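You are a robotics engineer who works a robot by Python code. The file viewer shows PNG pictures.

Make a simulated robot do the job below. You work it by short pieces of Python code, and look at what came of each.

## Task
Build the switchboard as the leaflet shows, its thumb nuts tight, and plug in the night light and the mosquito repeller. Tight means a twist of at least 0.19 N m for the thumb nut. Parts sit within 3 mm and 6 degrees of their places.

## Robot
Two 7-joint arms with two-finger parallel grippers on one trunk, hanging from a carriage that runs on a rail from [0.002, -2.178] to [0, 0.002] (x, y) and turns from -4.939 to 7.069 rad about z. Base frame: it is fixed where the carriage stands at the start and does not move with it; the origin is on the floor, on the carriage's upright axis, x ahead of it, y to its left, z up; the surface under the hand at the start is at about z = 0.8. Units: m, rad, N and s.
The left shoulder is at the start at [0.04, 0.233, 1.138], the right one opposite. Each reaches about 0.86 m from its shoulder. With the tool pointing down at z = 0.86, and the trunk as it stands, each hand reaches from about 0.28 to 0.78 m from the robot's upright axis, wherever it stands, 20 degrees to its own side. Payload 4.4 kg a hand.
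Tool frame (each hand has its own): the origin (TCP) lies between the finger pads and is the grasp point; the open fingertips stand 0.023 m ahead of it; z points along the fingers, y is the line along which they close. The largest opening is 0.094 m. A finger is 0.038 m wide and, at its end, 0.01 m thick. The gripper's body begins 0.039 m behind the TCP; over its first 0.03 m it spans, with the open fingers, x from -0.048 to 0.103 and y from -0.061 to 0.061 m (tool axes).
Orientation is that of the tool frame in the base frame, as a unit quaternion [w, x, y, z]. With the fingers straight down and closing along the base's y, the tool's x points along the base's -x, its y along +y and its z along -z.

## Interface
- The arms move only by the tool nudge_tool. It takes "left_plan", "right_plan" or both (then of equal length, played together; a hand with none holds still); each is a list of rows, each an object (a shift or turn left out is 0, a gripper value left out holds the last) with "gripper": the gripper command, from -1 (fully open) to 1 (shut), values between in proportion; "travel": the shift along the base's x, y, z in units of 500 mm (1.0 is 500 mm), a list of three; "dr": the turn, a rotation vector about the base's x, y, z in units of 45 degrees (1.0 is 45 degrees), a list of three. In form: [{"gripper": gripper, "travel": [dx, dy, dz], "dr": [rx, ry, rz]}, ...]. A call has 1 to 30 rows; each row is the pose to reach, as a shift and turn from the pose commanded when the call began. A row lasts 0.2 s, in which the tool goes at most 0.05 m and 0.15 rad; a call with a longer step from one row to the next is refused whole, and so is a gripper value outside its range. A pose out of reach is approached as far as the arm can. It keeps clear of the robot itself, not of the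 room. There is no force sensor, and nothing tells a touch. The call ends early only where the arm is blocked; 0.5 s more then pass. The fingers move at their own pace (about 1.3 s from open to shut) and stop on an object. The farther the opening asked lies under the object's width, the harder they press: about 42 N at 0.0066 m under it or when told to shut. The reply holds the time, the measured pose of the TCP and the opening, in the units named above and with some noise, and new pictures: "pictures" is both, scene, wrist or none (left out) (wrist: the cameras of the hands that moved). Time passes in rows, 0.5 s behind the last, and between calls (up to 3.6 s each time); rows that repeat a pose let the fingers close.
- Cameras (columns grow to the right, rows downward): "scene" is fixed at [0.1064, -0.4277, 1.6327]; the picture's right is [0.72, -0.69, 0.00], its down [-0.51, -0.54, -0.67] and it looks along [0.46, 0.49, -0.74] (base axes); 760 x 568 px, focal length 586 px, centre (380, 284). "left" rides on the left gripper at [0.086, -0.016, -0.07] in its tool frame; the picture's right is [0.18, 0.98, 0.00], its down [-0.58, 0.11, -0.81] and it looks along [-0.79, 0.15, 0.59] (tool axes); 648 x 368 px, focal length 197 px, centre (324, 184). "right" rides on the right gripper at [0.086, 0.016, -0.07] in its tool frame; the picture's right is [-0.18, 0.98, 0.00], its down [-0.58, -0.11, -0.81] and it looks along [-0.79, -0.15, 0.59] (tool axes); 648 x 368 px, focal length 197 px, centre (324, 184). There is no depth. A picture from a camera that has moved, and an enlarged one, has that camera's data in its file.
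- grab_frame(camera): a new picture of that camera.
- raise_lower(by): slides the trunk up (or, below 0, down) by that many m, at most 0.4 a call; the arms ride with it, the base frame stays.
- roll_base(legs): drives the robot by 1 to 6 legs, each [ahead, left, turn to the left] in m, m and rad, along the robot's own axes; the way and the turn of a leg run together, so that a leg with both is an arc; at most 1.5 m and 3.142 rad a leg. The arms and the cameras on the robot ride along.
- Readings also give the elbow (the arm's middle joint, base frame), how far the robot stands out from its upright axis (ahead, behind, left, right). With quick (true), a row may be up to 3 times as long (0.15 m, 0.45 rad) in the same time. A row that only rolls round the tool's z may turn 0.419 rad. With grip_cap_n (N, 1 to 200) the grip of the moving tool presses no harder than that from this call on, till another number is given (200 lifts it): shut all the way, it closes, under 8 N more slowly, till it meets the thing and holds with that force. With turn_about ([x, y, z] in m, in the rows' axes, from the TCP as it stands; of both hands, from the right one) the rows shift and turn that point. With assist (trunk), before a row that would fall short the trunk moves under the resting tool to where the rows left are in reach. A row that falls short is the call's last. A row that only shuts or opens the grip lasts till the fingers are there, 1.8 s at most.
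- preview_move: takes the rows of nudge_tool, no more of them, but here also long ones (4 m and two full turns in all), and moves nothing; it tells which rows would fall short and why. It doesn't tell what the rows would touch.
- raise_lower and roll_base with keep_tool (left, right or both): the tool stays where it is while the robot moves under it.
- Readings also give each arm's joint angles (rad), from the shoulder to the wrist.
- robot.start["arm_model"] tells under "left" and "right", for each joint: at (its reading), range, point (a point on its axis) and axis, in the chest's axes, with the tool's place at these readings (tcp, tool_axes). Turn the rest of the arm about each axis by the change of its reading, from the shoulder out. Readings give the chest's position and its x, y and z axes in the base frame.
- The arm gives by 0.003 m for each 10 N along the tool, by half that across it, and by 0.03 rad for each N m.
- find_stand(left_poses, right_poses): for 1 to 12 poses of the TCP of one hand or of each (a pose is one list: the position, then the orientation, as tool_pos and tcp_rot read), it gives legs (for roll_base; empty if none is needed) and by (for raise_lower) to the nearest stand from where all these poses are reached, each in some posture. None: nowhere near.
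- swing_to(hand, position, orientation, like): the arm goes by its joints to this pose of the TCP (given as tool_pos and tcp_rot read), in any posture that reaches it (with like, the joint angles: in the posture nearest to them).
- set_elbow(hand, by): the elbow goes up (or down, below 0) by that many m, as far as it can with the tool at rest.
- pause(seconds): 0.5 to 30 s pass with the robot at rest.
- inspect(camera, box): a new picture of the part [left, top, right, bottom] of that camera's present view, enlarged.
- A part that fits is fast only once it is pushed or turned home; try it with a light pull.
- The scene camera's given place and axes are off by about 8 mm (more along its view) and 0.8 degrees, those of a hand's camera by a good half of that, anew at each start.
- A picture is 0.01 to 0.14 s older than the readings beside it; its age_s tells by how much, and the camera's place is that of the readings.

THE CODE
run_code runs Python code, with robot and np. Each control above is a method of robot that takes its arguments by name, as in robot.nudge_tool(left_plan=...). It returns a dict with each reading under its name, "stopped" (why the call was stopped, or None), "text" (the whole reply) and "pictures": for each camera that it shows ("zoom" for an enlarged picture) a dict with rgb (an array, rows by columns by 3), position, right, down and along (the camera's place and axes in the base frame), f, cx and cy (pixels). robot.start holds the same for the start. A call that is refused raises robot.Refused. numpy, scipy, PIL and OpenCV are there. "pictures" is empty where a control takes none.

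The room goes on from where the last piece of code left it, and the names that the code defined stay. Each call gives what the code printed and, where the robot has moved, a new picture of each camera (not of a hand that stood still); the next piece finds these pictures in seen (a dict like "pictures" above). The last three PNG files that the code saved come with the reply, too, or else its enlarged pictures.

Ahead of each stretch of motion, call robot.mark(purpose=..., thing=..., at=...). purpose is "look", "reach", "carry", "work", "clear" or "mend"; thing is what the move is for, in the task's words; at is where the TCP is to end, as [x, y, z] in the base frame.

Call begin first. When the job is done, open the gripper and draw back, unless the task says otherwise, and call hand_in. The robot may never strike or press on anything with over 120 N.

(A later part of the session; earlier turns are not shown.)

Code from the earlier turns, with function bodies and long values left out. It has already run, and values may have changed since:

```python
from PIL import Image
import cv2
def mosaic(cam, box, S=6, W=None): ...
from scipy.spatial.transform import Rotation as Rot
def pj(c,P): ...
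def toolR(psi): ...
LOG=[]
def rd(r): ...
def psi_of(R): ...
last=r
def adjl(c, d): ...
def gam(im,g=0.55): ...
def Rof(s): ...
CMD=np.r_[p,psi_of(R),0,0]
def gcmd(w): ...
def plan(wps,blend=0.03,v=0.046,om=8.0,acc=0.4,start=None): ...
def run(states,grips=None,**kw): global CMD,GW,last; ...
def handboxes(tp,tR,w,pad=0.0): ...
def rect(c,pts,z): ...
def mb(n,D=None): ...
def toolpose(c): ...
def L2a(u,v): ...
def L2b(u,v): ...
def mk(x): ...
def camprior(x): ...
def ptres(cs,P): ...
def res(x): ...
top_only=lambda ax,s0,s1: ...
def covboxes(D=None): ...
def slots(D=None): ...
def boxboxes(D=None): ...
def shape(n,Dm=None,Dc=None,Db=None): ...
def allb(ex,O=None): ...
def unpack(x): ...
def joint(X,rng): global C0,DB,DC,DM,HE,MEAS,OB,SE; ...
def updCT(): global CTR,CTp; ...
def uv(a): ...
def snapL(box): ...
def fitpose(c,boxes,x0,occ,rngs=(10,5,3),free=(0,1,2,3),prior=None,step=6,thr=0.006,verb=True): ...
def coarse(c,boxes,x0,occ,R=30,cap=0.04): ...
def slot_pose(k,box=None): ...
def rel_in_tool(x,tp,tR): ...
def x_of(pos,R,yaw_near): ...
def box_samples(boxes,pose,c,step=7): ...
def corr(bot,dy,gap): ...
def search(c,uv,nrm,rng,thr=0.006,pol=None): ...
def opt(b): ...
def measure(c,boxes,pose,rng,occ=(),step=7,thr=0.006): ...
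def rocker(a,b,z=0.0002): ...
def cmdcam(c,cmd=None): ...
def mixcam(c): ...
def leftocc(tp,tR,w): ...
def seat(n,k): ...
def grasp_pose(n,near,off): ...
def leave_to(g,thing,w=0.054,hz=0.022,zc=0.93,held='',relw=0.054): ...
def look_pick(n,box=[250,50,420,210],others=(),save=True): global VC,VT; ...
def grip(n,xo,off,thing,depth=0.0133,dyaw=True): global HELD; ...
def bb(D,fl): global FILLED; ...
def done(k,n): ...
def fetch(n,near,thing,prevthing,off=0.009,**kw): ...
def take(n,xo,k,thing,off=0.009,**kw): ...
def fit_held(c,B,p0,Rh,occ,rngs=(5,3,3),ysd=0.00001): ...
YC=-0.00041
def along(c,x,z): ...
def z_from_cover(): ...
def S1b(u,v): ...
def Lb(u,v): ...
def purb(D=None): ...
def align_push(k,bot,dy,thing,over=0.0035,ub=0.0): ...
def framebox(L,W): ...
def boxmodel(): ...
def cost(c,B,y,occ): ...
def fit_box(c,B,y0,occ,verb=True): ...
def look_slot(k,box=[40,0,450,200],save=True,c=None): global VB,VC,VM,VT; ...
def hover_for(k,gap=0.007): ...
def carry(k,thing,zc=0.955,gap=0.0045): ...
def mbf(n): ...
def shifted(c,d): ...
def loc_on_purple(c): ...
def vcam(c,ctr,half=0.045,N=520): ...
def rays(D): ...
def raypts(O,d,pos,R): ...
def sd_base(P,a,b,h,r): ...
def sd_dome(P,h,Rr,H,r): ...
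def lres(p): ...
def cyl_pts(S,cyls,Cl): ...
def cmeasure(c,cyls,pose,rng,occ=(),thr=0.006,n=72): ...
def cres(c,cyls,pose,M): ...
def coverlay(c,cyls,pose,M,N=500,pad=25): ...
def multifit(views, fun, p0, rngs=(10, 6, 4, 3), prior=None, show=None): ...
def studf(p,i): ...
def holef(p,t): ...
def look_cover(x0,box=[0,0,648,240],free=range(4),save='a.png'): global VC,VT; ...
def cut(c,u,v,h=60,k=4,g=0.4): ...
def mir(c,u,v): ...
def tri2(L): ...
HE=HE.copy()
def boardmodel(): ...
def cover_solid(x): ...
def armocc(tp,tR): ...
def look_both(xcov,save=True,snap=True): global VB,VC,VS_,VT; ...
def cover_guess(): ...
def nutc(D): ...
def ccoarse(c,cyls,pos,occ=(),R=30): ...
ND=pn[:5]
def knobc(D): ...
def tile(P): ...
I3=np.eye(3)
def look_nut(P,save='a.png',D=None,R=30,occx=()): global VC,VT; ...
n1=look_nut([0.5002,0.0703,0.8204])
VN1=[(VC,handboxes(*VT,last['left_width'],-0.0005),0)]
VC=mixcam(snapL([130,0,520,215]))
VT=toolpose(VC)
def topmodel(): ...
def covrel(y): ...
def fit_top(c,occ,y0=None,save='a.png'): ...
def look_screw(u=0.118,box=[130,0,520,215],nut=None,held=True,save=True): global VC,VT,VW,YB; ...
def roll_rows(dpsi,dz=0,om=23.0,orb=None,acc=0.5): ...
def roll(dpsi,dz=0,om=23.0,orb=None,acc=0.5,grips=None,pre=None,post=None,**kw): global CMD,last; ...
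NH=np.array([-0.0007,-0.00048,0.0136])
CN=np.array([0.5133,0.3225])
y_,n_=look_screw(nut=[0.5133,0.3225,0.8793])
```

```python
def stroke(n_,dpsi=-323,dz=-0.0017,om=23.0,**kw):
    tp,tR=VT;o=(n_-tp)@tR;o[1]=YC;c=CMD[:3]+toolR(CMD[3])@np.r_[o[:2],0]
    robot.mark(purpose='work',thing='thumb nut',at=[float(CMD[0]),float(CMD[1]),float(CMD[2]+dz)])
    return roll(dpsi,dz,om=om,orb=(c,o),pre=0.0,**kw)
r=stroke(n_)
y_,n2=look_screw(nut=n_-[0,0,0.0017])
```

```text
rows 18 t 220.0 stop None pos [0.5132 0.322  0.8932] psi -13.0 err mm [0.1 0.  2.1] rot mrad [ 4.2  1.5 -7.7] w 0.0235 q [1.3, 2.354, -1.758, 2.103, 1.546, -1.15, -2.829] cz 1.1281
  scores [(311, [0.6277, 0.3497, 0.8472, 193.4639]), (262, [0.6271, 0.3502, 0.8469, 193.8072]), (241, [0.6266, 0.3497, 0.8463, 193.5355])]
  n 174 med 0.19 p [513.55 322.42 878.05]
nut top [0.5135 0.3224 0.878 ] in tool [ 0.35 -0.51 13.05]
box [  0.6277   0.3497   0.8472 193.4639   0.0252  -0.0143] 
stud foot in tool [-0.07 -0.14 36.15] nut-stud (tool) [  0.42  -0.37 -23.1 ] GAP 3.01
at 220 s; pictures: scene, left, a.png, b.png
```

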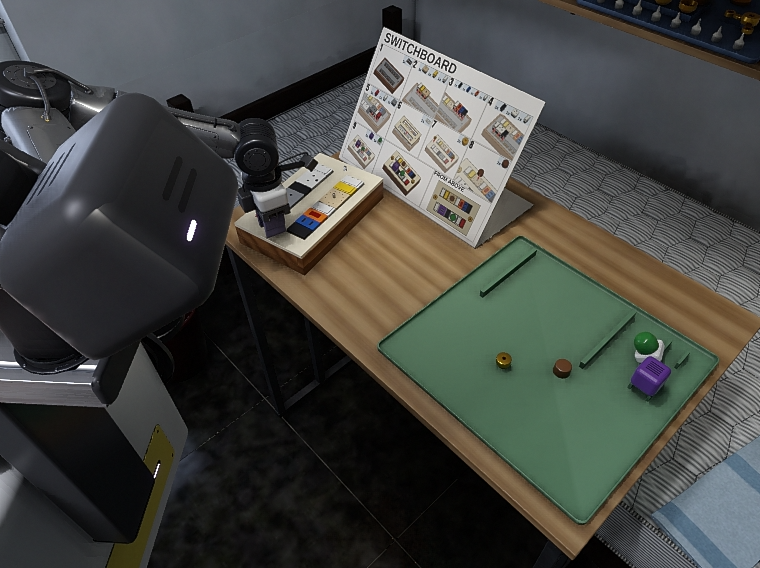

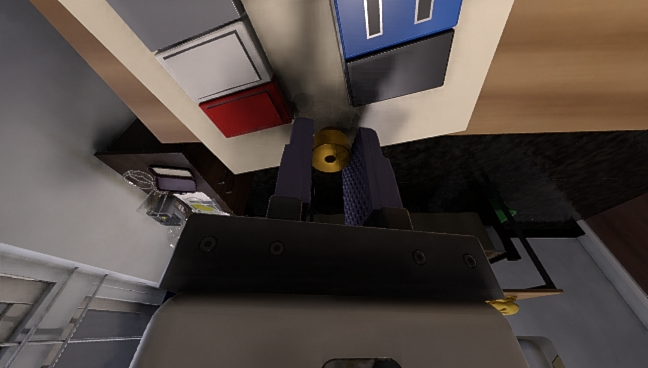

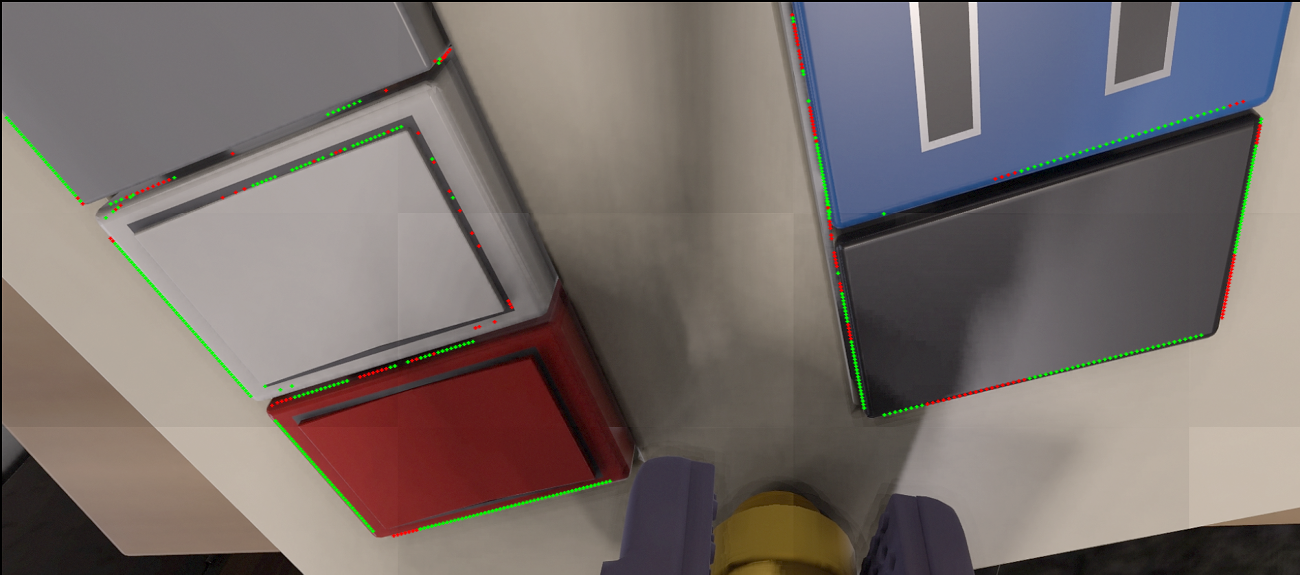

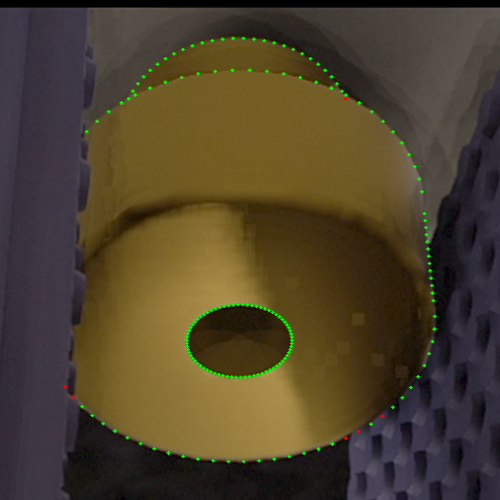

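```python
def rewind(ctr,z,psi,w=0.034):
    robot.mark(purpose='work',thing='thumb nut',at=[float(ctr[0]),float(ctr[1]),float(z)])
    return roll(psi-CMD[3],z-CMD[2],orb=(ctr,[0,YC]),pre=w)
zt=0.8787
for it in range(2):
    rewind(CN,zt+0.0135,310.)
    y_,n_=look_screw(nut=[CN[0],CN[1],zt]);o=(n_-VT[0])@VT[1]
    if abs(o[1]-YC)>0.0009 or abs(o[0])>0.0015: print('off centre');break
    stroke(n_,dz=-0.0009)
    y2,n2=look_screw(nut=n_-[0,0,0.0009]);zt-=0.0009
    e=Rot.from_matrix(rd(last)[1]@Rof(CMD).T).as_rotvec()[2]
    if e>0.002: print('lag');break
```

```text
rows 18 t 224.2 stop None pos [0.5136 0.3229 0.8915] psi 310.0 err mm [ 0.6  0.7 -0.7] rot mrad [0.  0.  0.9] w 0.0336 q [1.433, 2.374, -1.787, 2.103, 1.497, -1.251, 2.812] cz 1.1305
  scores [(597, [0.628, 0.3514, 0.8478, 193.9]), (586, [0.6279, 0.3511, 0.848, 193.6116]), (586, [0.6279, 0.3511, 0.848, 193.6118])]
  n 198 med 0.28 p [513.51 322.85 878.5 ]
nut top [0.5135 0.3229 0.8785] in tool [-0.13 -0.81 13.7 ]
box [  0.628    0.3514   0.8478 193.9      0.0747  -0.0071] 
stud foot in tool [-0.31 -0.95 36.68] nut-stud (tool) [  0.18   0.14 -22.98] GAP 2.89
rows 18 t 229.2 stop None pos [0.5134 0.322  0.8909] psi -13.0 err mm [ 0.2 -0.2 -0.4] rot mrad [ 1.8 -2.2 -9.7] w 0.0238 q [1.311, 2.356, -1.766, 2.103, 1.538, -1.15, -2.827] cz 1.1315
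  scores [(463, [0.6271, 0.3504, 0.8477, 193.6065]), (455, [0.6271, 0.3504, 0.8476, 193.6464]), (380, [0.6266, 0.3506, 0.8468, 193.6747])]
  n 175 med 0.22 p [513.22 322.7  877.6 ]
nut top [0.5132 0.3227 0.8776] in tool [-0.16 -0.5  13.7 ]
box [  0.6271   0.3504   0.8477 193.6065   0.0817  -0.0253] 
stud foot in tool [-0.92 -0.19 35.93] nut-stud (tool) [  0.76  -0.31 -22.23] GAP 2.15
rows 18 t 233.6 stop None pos [0.5135 0.3218 0.8911] psi 310.0 err mm [ 0.5 -0.4 -0.2] rot mrad [-5.4  2.5 -1. ] w 0.0339 q [1.447, 2.372, -1.798, 2.096, 1.494, -1.257, 2.805] cz 1.1342
  scores [(601, [0.6278, 0.3516, 0.8478, 194.0436]), (570, [0.6277, 0.3512, 0.848, 193.7542]), (570, [0.6277, 0.3512, 0.848, 193.7547])]
  n 199 med 0.28 p [513.34 322.68 877.66]
nut top [0.5133 0.3227 0.8777] in tool [-0.11 -0.63 13.64]
box [  0.6278   0.3516   0.8478 194.0436   0.0729  -0.0192] 
stud foot in tool [-0.38 -0.91 35.73] nut-stud (tool) [  0.26   0.28 -22.1 ] GAP 2.01
rows 18 t 238.5 stop None pos [0.5133 0.3219 0.891 ] psi -13.0 err mm [ 0.1 -0.3  0.6] rot mrad [ 4.  -0.5 -3.7] w 0.0238 q [1.283, 2.346, -1.77, 2.101, 1.541, -1.121, -2.819] cz 1.1337
  scores [(460, [0.6272, 0.3503, 0.8473, 193.5598]), (447, [0.6272, 0.3503, 0.8473, 193.5959]), (308, [0.6265, 0.3507, 0.8464, 193.7603])]
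  n 174 med 0.23 p [513.32 322.72 876.4 ]
nut top [0.5133 0.3227 0.8764] in tool [-0.03 -0.52 14.  ]
box [  0.6272   0.3503   0.8473 193.5598   0.1046  -0.0278] 
stud foot in tool [-0.77 -0.16 35.37] nut-stud (tool) [  0.73  -0.35 -21.37] GAP 1.28
at 239 s; pictures: scene, a.png, b.png
```

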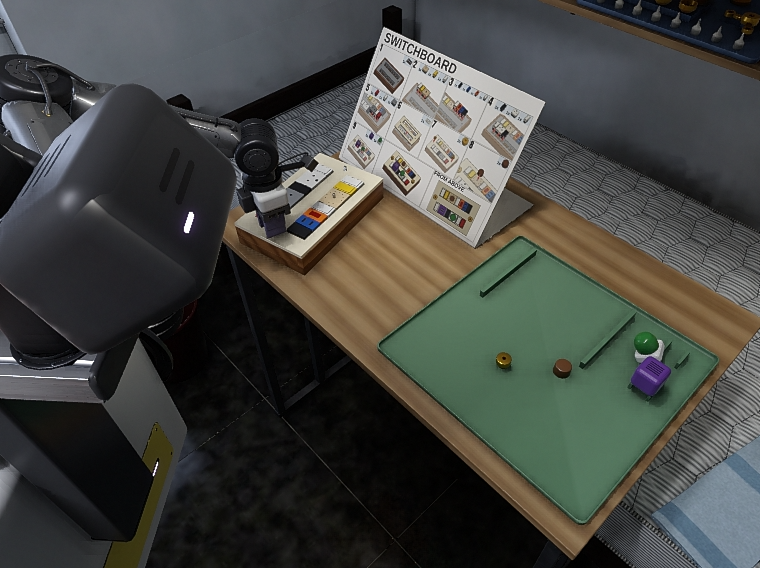

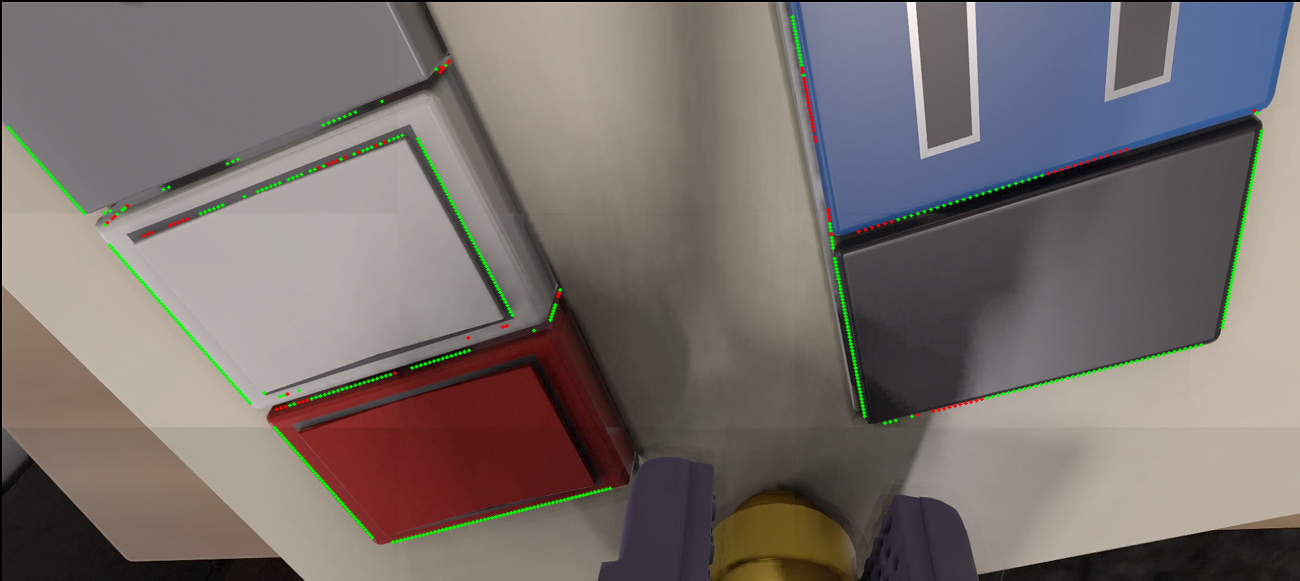

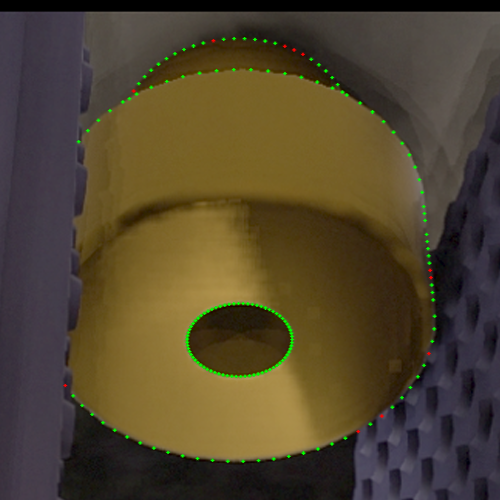

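```python
TAIL=[]
_rr=roll_rows
def roll_rows(dpsi,dz=0,om=23.0,orb=None,acc=0.5):
    sg=np.sign(dpsi);st=plan([[CMD[0],CMD[1],CMD[2]+dz,CMD[3]+dpsi-sg*sum(TAIL)]],om=om,acc=acc)
    for a in TAIL: st.append(st[-1]+[0,0,0,sg*a,0,0])
    if orb is not None:
        c,o=np.array(orb[0][:2]),np.r_[orb[1][:2],0];d0=CMD[:2]-(c-(toolR(CMD[3])@o)[:2])
        for s in st: s[:2]=c-(toolR(s[3])@o)[:2]+d0*max(0,1-abs(s[3]-CMD[3])/min(50,abs(dpsi)))
    return st,[{'travel':[float(a) for a in (s[:3]-CMD[:3])/0.5],'dr':[0.,0.,float((s[3]-CMD[3])/45)]} for s in st]
CN=np.array([0.5134,0.3227])
rewind(CN,zt+0.0137,310.)
y_,n_=look_screw(nut=[CN[0],CN[1],zt]);o=(n_-VT[0])@VT[1]
if abs(o[1]-YC)<0.0009 and abs(o[0])<0.0015:
    TAIL=[3,2,1.5,1.5]
    stroke(n_,dz=-0.0008,grip_cap_n=9);TAIL=[]
    y2,n2=look_screw(nut=n_-[0,0,0.0009]);zt-=0.0009
```

```text
rows 18 t 242.9 stop None pos [0.5139 0.3226 0.8905] psi 310.0 err mm [ 0.8  0.2 -0.1] rot mrad [-1.   2.7 -2.8] w 0.0338 q [1.459, 2.368, -1.817, 2.093, 1.478, -1.25, 2.808] cz 1.1371
  scores [(590, [0.6274, 0.3517, 0.8484, 194.069]), (590, [0.6274, 0.3517, 0.8484, 194.0692]), (558, [0.6275, 0.3516, 0.8485, 194.1257])]
  n 195 med 0.30 p [513.23 322.56 877.09]
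nut top [0.5132 0.3226 0.8771] in tool [ 0.01 -0.23 13.51]
box [  0.6274   0.3517   0.8484 194.069    0.0682  -0.0563] 
stud foot in tool [-0.47 -0.36 34.57] nut-stud (tool) [  0.48   0.13 -21.06] GAP 0.98
rows 21 t 248.4 stop None pos [0.5139 0.3225 0.89  ] psi -13.0 err mm [0.6 0.2 0.2] rot mrad [ 2.  -0.2  2.5] w 0.0243 q [1.279, 2.342, -1.78, 2.098, 1.538, -1.107, -2.81] cz 1.1347
  scores [(392, [0.6271, 0.3501, 0.8475, 193.4761]), (331, [0.6269, 0.3502, 0.8475, 193.5848]), (325, [0.6263, 0.3501, 0.8469, 193.3795])]
  n 176 med 0.23 p [512.96 322.87 876.45]
nut top [0.513  0.3229 0.8764] in tool [-0.46 -0.47 13.36]
box [  0.6271   0.3501   0.8475 193.4761   0.0521   0.0641] 
stud foot in tool [-0.96 -0.06 34.36] nut-stud (tool) [  0.5   -0.41 -21.  ] GAP 0.92
at 248 s; pictures: scene, a.png, b.png
```

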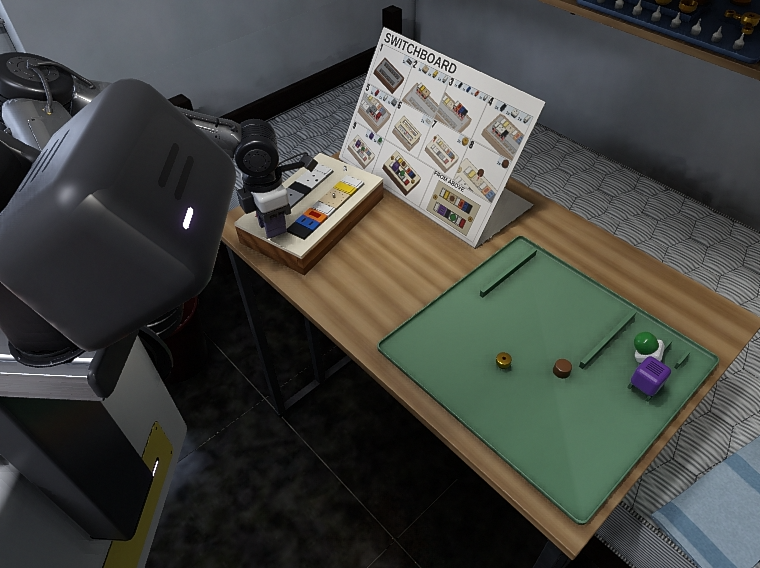

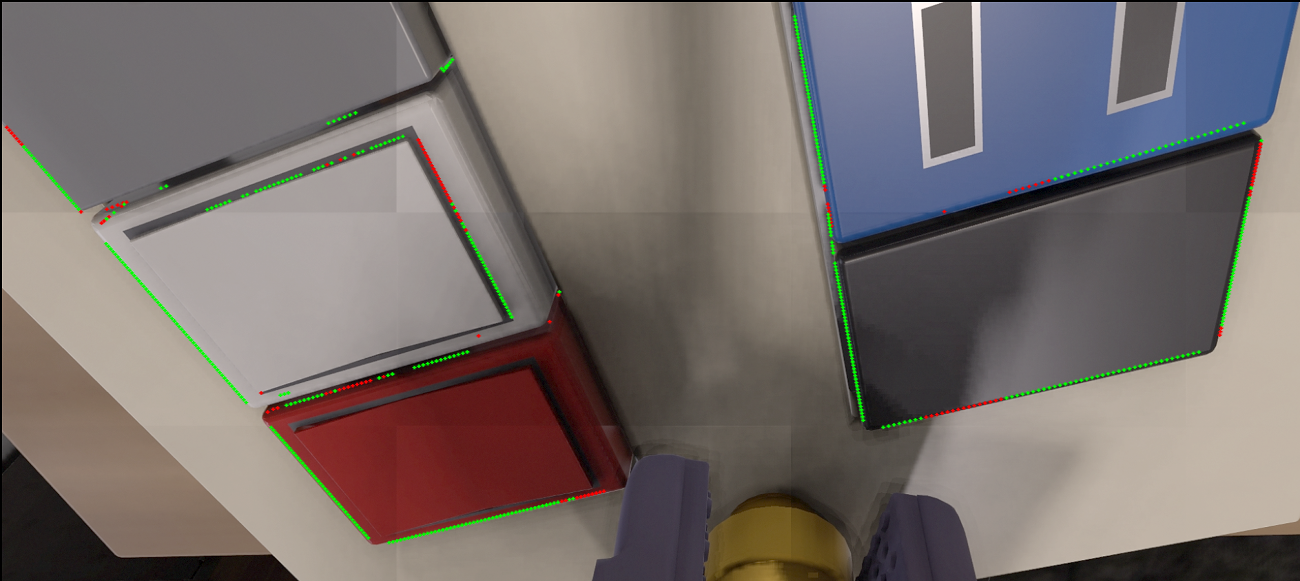

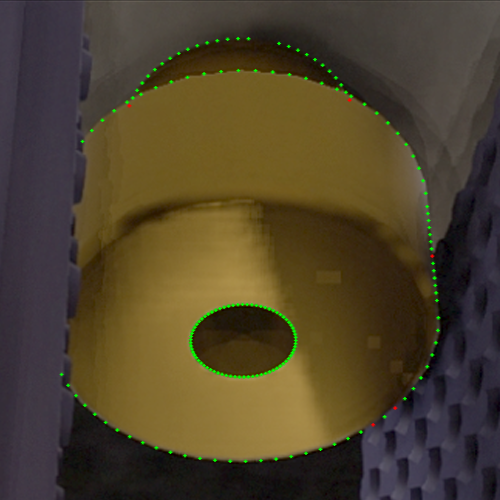

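```python
def facet(c,n_,occ,Ns=None,plot=None):
    cy=[nutc(ND)[0]];M=cmeasure(c,[cy[0][:4]+('tb',)],(n_,I3),3,occ,n=720)
    S=M['S'];p,_=cyl_pts(S,cy,c['position']-n_);u=pj(c,p+n_);rad=np.stack([np.cos(S[:,2]),np.sin(S[:,2]),0*S[:,2]],1)
    J=((pj(c,p+n_+rad*1e-3)-u)*M['n']).sum(1);dr=((M['m']-u)*M['n']).sum(1)/J;ph=S[:,2];ok=abs(dr)<0.25
    out=[]
    for N in (Ns or range(10,50)):
        A=[np.cos(N*ph),np.sin(N*ph)]
        for t in(1,-1): A+=[(S[:,1]==t)*f for f in(np.ones_like(ph),np.cos(ph),np.sin(ph),np.cos(2*ph),np.sin(2*ph))]
        A=np.array(A).T;x=np.linalg.lstsq(A[ok],dr[ok],rcond=None)[0];out.append((N,round(np.hypot(*x[:2]),3),round(np.degrees(np.arctan2(x[1],x[0]))/N%(360/N),2)))
    return out
occ=handboxes(*VT,last['left_width'],0.0003)
o=facet(VC,n2,occ);print(sorted(o,key=lambda a:-a[1])[:6])
o=facet(VN1[0][0],n1,VN1[0][1]);print(sorted(o,key=lambda a:-a[1])[:6])
Image.fromarray(cv2.resize(gam(VC['rgb'],0.5),None,fx=2.5,fy=2.5,interpolation=cv2.INTER_CUBIC)).save('a.png')
sc=mosaic('scene',[235,190,315,255]);Image.fromarray(cv2.resize(gam(sc['rgb'],0.7),None,fx=2.5,fy=2.5,interpolation=cv2.INTER_CUBIC)).save('b.png')
```

```text
[(24, np.float64(0.033), np.float64(14.2)), (13, np.float64(0.012), np.float64(15.98)), (22, np.float64(0.012), np.float64(15.51)), (26, np.float64(0.009), np.float64(7.52)), (27, np.float64(0.009), np.float64(2.64)), (44, np.float64(0.009), np.float64(1.66))]
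[(24, np.float64(0.035), np.float64(1.22)), (10, np.float64(0.008), np.float64(31.46)), (28, np.float64(0.008), np.float64(5.21)), (14, np.float64(0.006), np.float64(19.05)), (46, np.float64(0.006), np.float64(6.03)), (11, np.float64(0.005), np.float64(5.89))]
at 248 s; pictures: a.png, b.png
```

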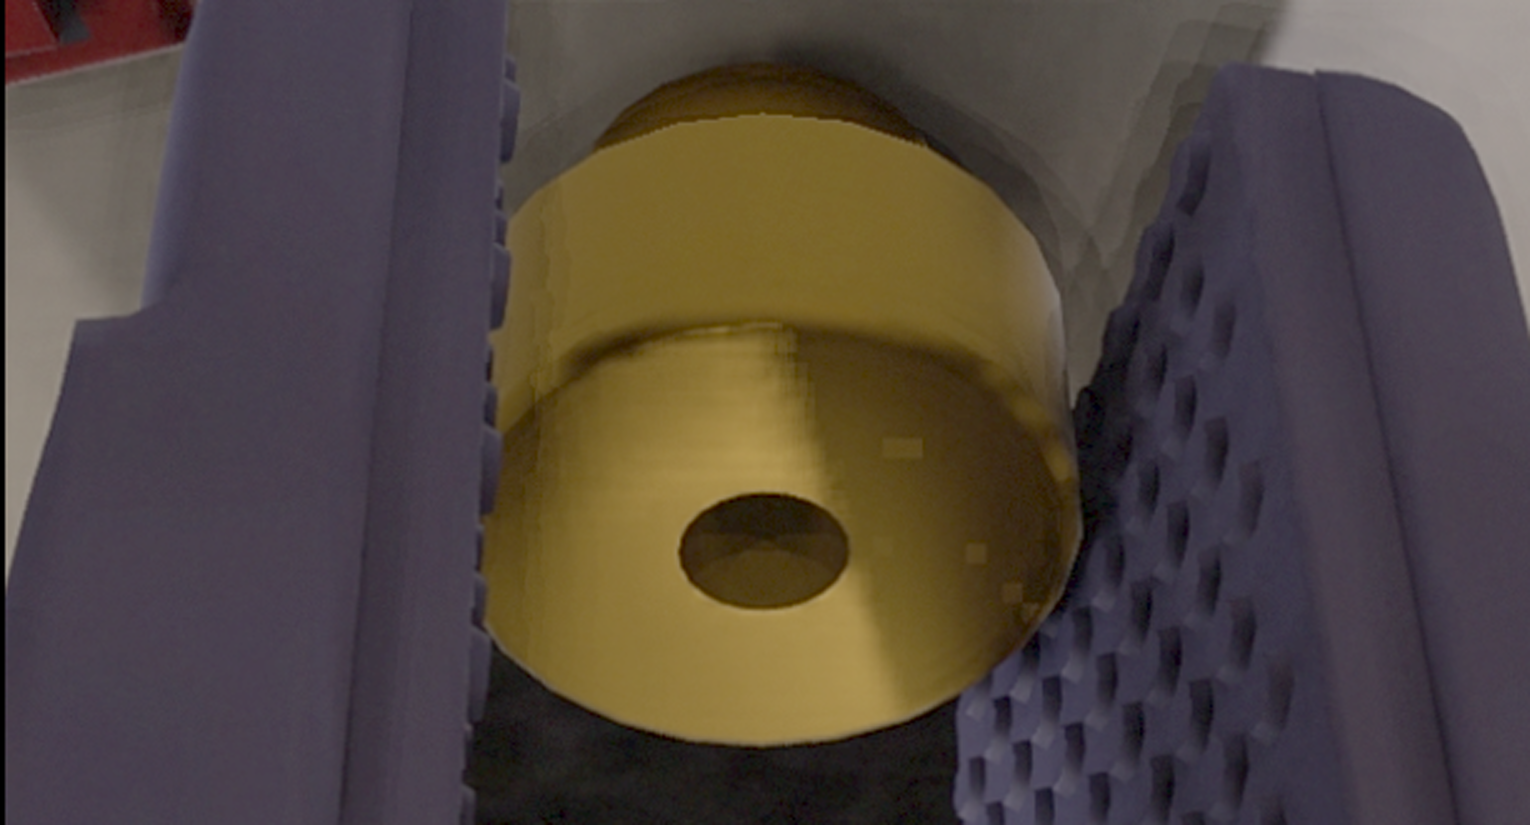

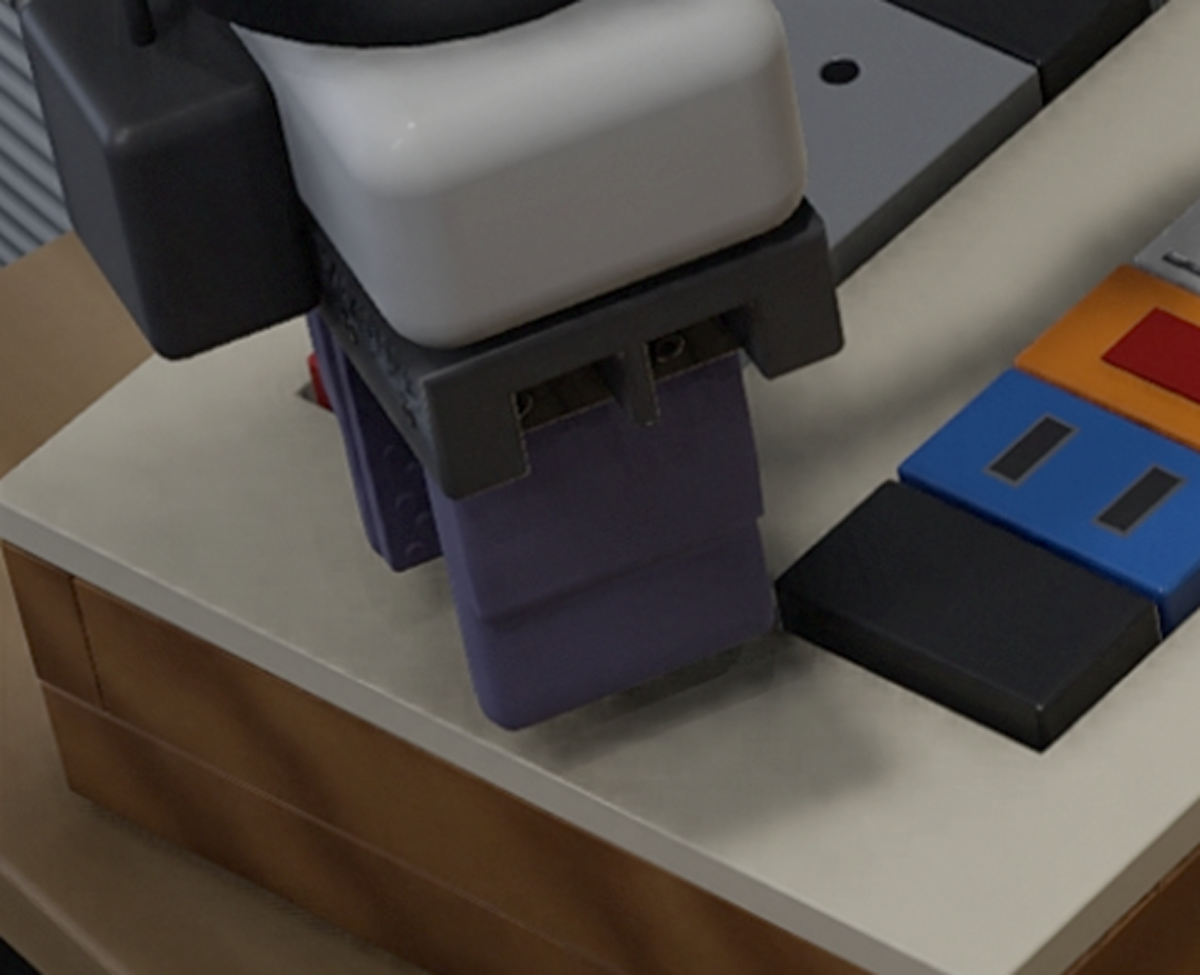

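```python
def phase(n_,k=3):
    out=[]
    for i in range(k):
        c=tile(n_-[0,0,0.007]);tp,tR=toolpose(c);occ=handboxes(tp,tR,last['left_width'],0.0003)
        p=multifit_q([(c,occ,0)],lambda p,t:(nutc(ND),(p*1e-3,I3)),n_*1e3,rngs=(5,3))*1e-3
        out.append(facet(c,p,occ,[24])[0][1:])
    print('facet amp/phase',out,'hand psi %.2f'%psi_of(tR));return out
import io,contextlib
def multifit_q(*a,**k):
    with contextlib.redirect_stdout(io.StringIO()): return multifit(*a,**k)
phase(n2)
robot.mark(purpose='work',thing='thumb nut',at=[float(a) for a in CMD[:3]])
roll(-7,0,om=1.75,acc=1.0,pre=0.0,grip_cap_n=20)
y2,n2=look_screw(nut=n2);phase(n2)
```

```text
facet amp/phase [(np.float64(0.036), np.float64(14.29)), (np.float64(0.036), np.float64(14.26)), (np.float64(0.036), np.float64(14.27))] hand psi 347.17
rows 7 t 250.0 stop None pos [0.5139 0.3224 0.89  ] psi -20.0 err mm [0.6 0.1 0.2] rot mrad [ 1.6 -2.3  1.3] w 0.0241 q [1.271, 2.342, -1.778, 2.098, 1.541, -1.1, -2.936] cz 1.1347
  scores [(449, [0.6272, 0.3501, 0.8478, 193.3456]), (311, [0.6266, 0.3506, 0.8476, 193.774]), (244, [0.6261, 0.3508, 0.8469, 193.731])]
  n 177 med 0.20 p [513.14 322.89 876.46]
nut top [0.5131 0.3229 0.8765] in tool [-0.37 -0.49 13.34]
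box [  0.6272   0.3501   0.8478 193.3456   0.087   -0.0034] 
stud foot in tool [-1.08 -0.17 34.24] nut-stud (tool) [  0.71  -0.32 -20.9 ] GAP 0.82
facet amp/phase [(np.float64(0.036), np.float64(13.15)), (np.float64(0.035), np.float64(13.29)), (np.float64(0.038), np.float64(13.14))] hand psi 340.04
at 250 s; pictures: scene, left, a.png, b.png
```

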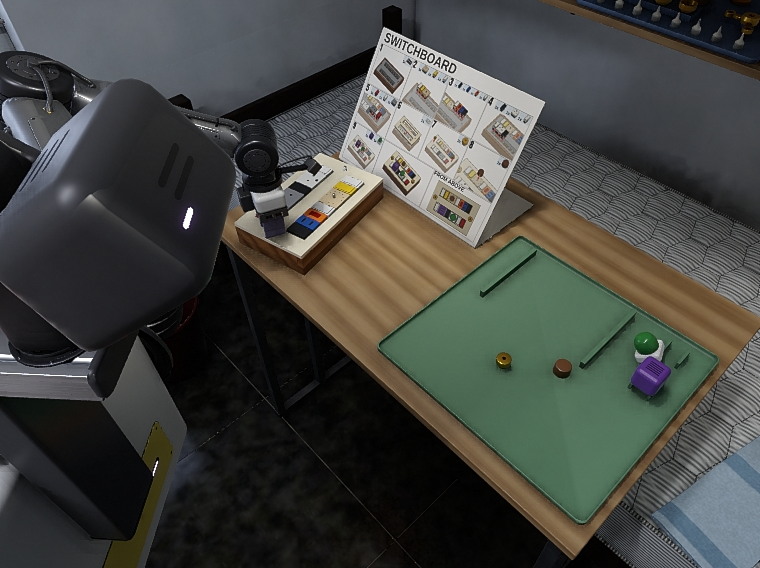

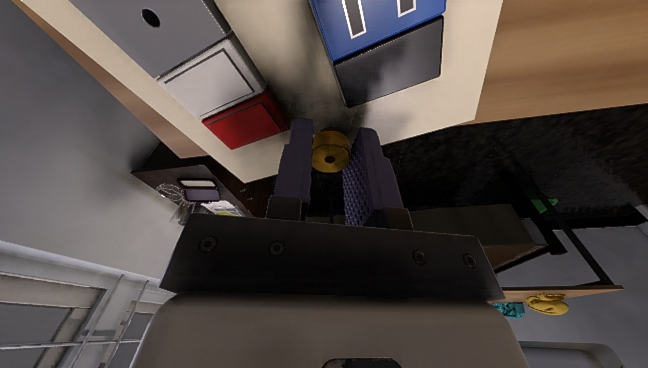

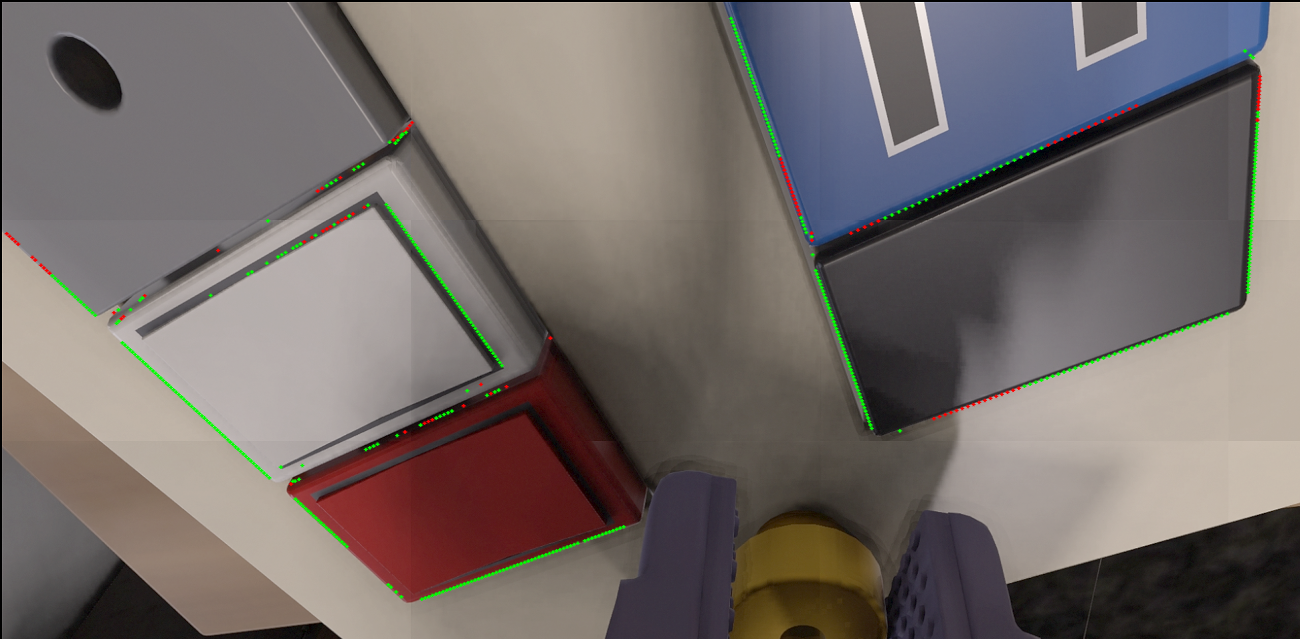

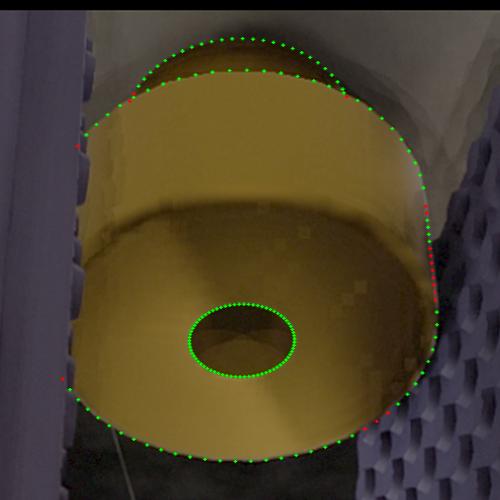

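```python
CN=np.array([0.5133,0.3227])
rewind(CN,0.8895,40.,w=0.031)
y_,n_=look_screw(nut=[CN[0],CN[1],0.8764],save=False);phase(n_)
o=(n_-VT[0])@VT[1]
if abs(o[1]-YC)<0.0012 and abs(o[0])<0.0015:
    stroke(n_,dpsi=-12,dz=0,om=3,acc=1.0,grip_cap_n=40)
    y2,n2=look_screw(nut=n_);phase(n2)
```

```text
rows 6 t 251.9 stop None pos [0.514  0.3222 0.8904] psi 40.0 err mm [ 0.4 -0.2  0.9] rot mrad [ 0.7 -1.9  2.3] w 0.0311 q [1.304, 2.346, -1.787, 2.096, 1.529, -1.124, -1.89] cz 1.1369
  scores [(547, [0.6275, 0.3511, 0.8477, 193.7217]), (511, [0.6273, 0.3504, 0.8468, 193.4761]), (456, [0.6277, 0.3515, 0.8478, 193.9802])]
  n 200 med 0.36 p [512.71 323.38 875.7 ]
nut top [0.5127 0.3234 0.8757] in tool [-0.01 -1.33 13.8 ]
box [  0.6275   0.3511   0.8477 193.7217  -0.0297  -0.0364] 
stud foot in tool [-0.04 -1.03 34.02] nut-stud (tool) [  0.02  -0.3  -20.22] GAP 0.14
facet amp/phase [(np.float64(0.039), np.float64(13.66)), (np.float64(0.038), np.float64(13.76)), (np.float64(0.038), np.float64(13.74))] hand psi 40.05
rows 7 t 254.0 stop None pos [0.5136 0.3228 0.8902] psi 28.0 err mm [0.1 0.5 0.7] rot mrad [ 0.5 -1.9  6.1] w 0.0238 q [1.29, 2.342, -1.785, 2.096, 1.534, -1.112, -2.094] cz 1.1369
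  scores [(489, [0.6277, 0.3497, 0.8479, 193.3847]), (401, [0.6274, 0.35, 0.848, 193.6323]), (329, [0.6278, 0.3502, 0.8491, 193.5276])]
  n 176 med 0.29 p [513.25 322.74 875.88]
nut top [0.5132 0.3227 0.8759] in tool [-0.02 -0.49 13.62]
box [  0.6277   0.3497   0.8479 193.3847  -0.0273  -0.0375] 
stud foot in tool [-0.51 -0.38 33.9 ] nut-stud (tool) [  0.49  -0.11 -20.27] GAP 0.19
facet amp/phase [(np.float64(0.038), np.float64(2.39)), (np.float64(0.036), np.float64(2.56)), (np.float64(0.036), np.float64(2.42))] hand psi 28.32
at 254 s; pictures: scene, left, a.png, b.png
```

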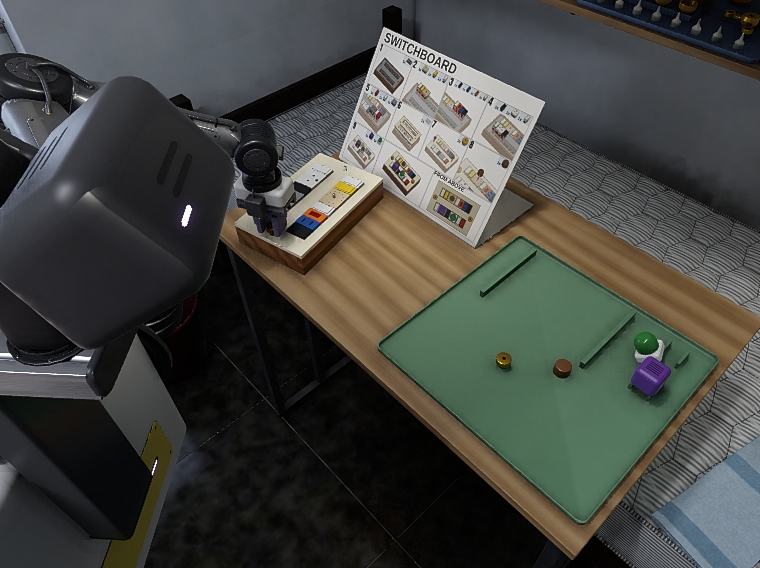

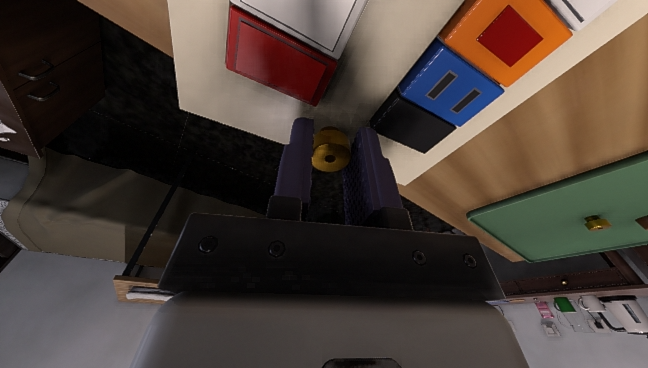

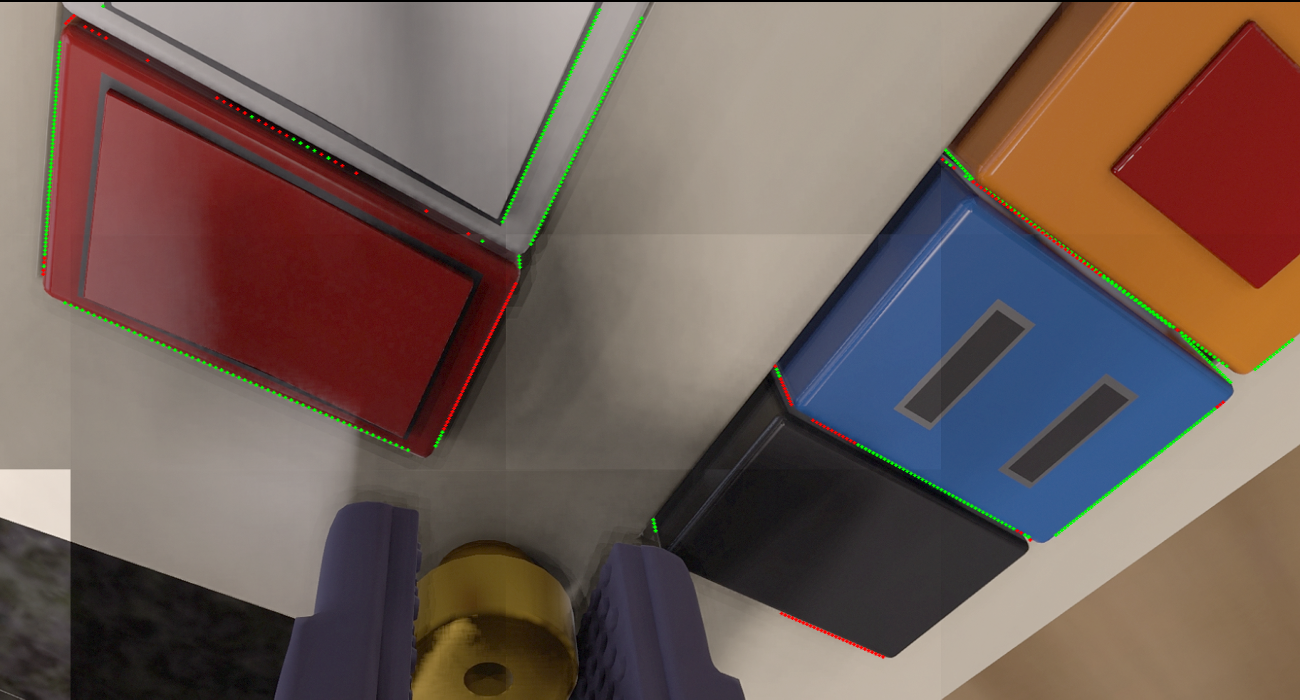

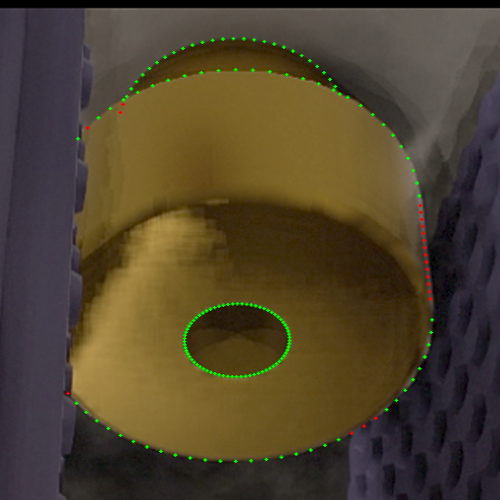

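```python
def lag(k=4):
    out=[]
    for i in range(k):
        c=adjl(robot.grab_frame(camera='left')['pictures']['left'],HE);tp,tR=toolpose(c);out.append(Rot.from_matrix(tR@Rof(CMD).T).as_rotvec()[2]*1e3)
    print('lag mrad',np.round(out,1))
lag()
robot.mark(purpose='work',thing='thumb nut',at=[float(a) for a in CMD[:3]])
roll(-14,0,om=3.5,acc=1.0)
y2,n2=look_screw(nut=n2);phase(n2);lag()
```

```text
lag mrad [5.1 5.1 5.1 5.1]
rows 6 t 255.5 stop None pos [0.5144 0.3229 0.8903] psi 14.0 err mm [0.9 0.6 0.8] rot mrad [1.7 2.2 8.3] w 0.0232 q [1.288, 2.34, -1.785, 2.096, 1.532, -1.112, -2.335] cz 1.1371
  scores [(650, [0.6272, 0.3499, 0.8477, 193.428]), (453, [0.6279, 0.3503, 0.8493, 193.6452]), (405, [0.6271, 0.3494, 0.8473, 193.3143])]
  n 172 med 0.22 p [512.49 322.62 875.81]
nut top [0.5125 0.3226 0.8758] in tool [-0.89 -0.49 13.7 ]
box [  0.6272   0.3499   0.8477 193.428   -0.0179  -0.017 ] 
stud foot in tool [-0.96 -0.36 34.  ] nut-stud (tool) [  0.07  -0.13 -20.31] GAP 0.22
facet amp/phase [(np.float64(0.034), np.float64(13.34)), (np.float64(0.034), np.float64(13.36)), (np.float64(0.035), np.float64(13.38))] hand psi 14.47
lag mrad [8.1 8.1 8.1 8.1]
at 256 s; pictures: scene, left, a.png, b.png
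```

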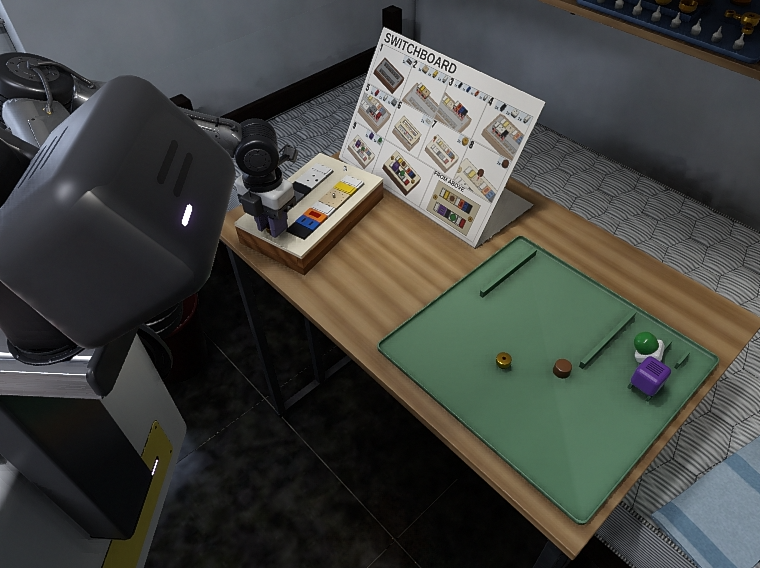

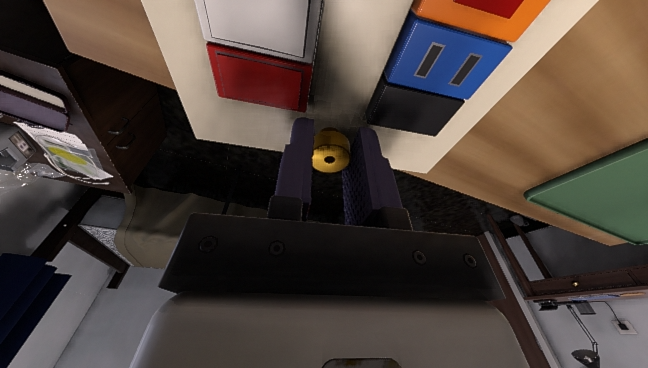

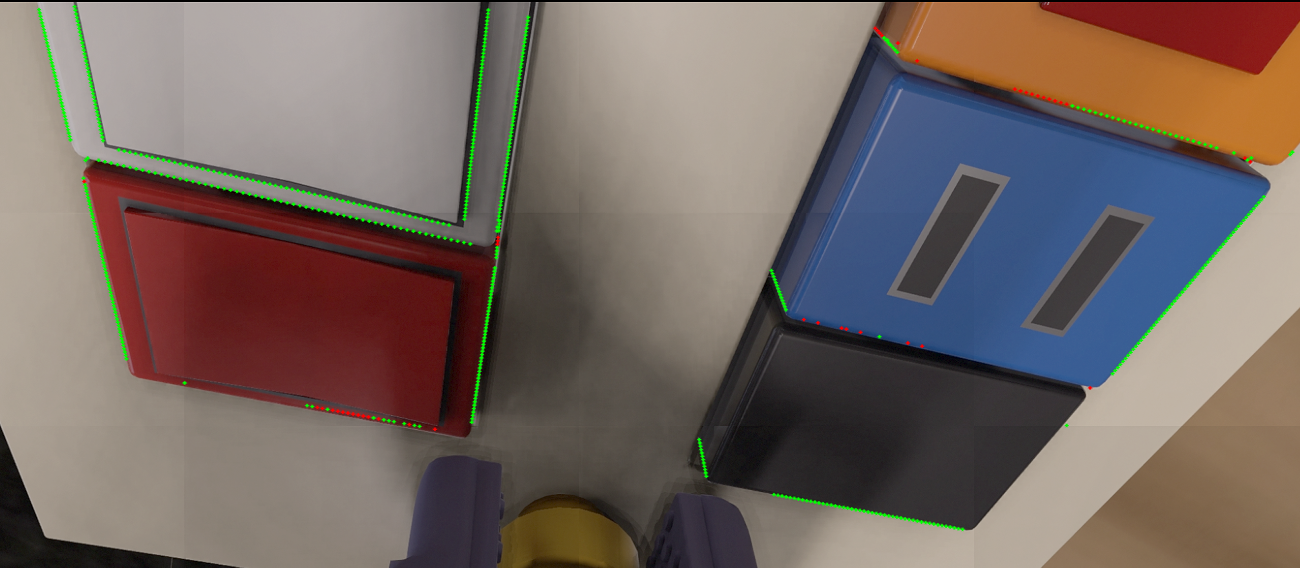

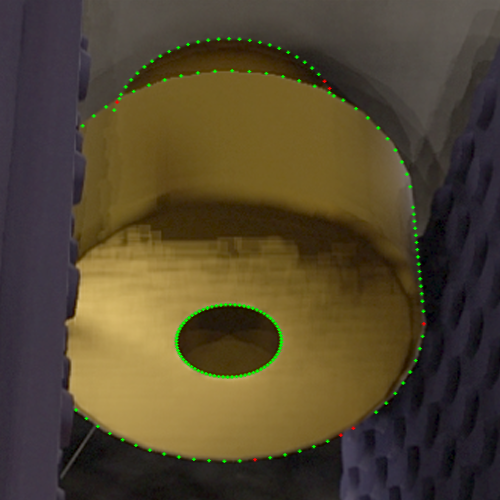

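```python
roll(-12,0,om=4,acc=1.0,pre=0.0,grip_cap_n=200)
n2=look_nut(n2,save=None,R=8);phase(n2,2);lag(1)
robot.mark(purpose='clear',thing='thumb nut',at=[float(CMD[0]),float(CMD[1]),0.925])
run([CMD.copy()],{0:0.038})
y2,n2=look_screw(nut=n2);phase(n2,2);lag(1)
```

```text
rows 6 t 257.0 stop None pos [0.5142 0.3227 0.8903] psi 2.0 err mm [0.7 0.4 0.8] rot mrad [4.  0.1 5.1] w 0.0232 q [1.302, 2.339, -1.798, 2.094, 1.524, -1.115, -2.545] cz 1.1401
  n 174 med 0.27 p [512.76 322.83 875.78]
nut top [0.5128 0.3228 0.8758] in tool [-0.71 -0.49 13.72]
facet amp/phase [(np.float64(0.034), np.float64(2.4)), (np.float64(0.034), np.float64(2.43))] hand psi 2.26
lag mrad [4.]
rows 1 t 258.0 stop None pos [0.5137 0.3218 0.8899] err mm [ 0.2 -0.5  0.4] rot mrad [ 0.   0.  -0.9] w 0.0383 q [1.302, 2.34, -1.798, 2.096, 1.522, -1.114, -2.55] cz 1.1401
  scores [(613, [0.6279, 0.3516, 0.8472, 193.6239]), (601, [0.6278, 0.3515, 0.8472, 193.5178]), (349, [0.6271, 0.3514, 0.8465, 193.5672])]
  n 197 med 0.22 p [513.37 323.77 875.73]
nut top [0.5134 0.3238 0.8757] in tool [-0.07 -1.43 13.77]
box [  0.6279   0.3516   0.8472 193.6239   0.0516   0.0307] 
stud foot in tool [-0.25 -1.48 34.43] nut-stud (tool) [  0.17   0.05 -20.66] GAP 0.57
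facet amp/phase [(np.float64(0.037), np.float64(2.16)), (np.float64(0.036), np.float64(2.15))] hand psi 1.89
lag mrad [-2.9]
at 258 s; pictures: scene, left, a.png, b.png
```

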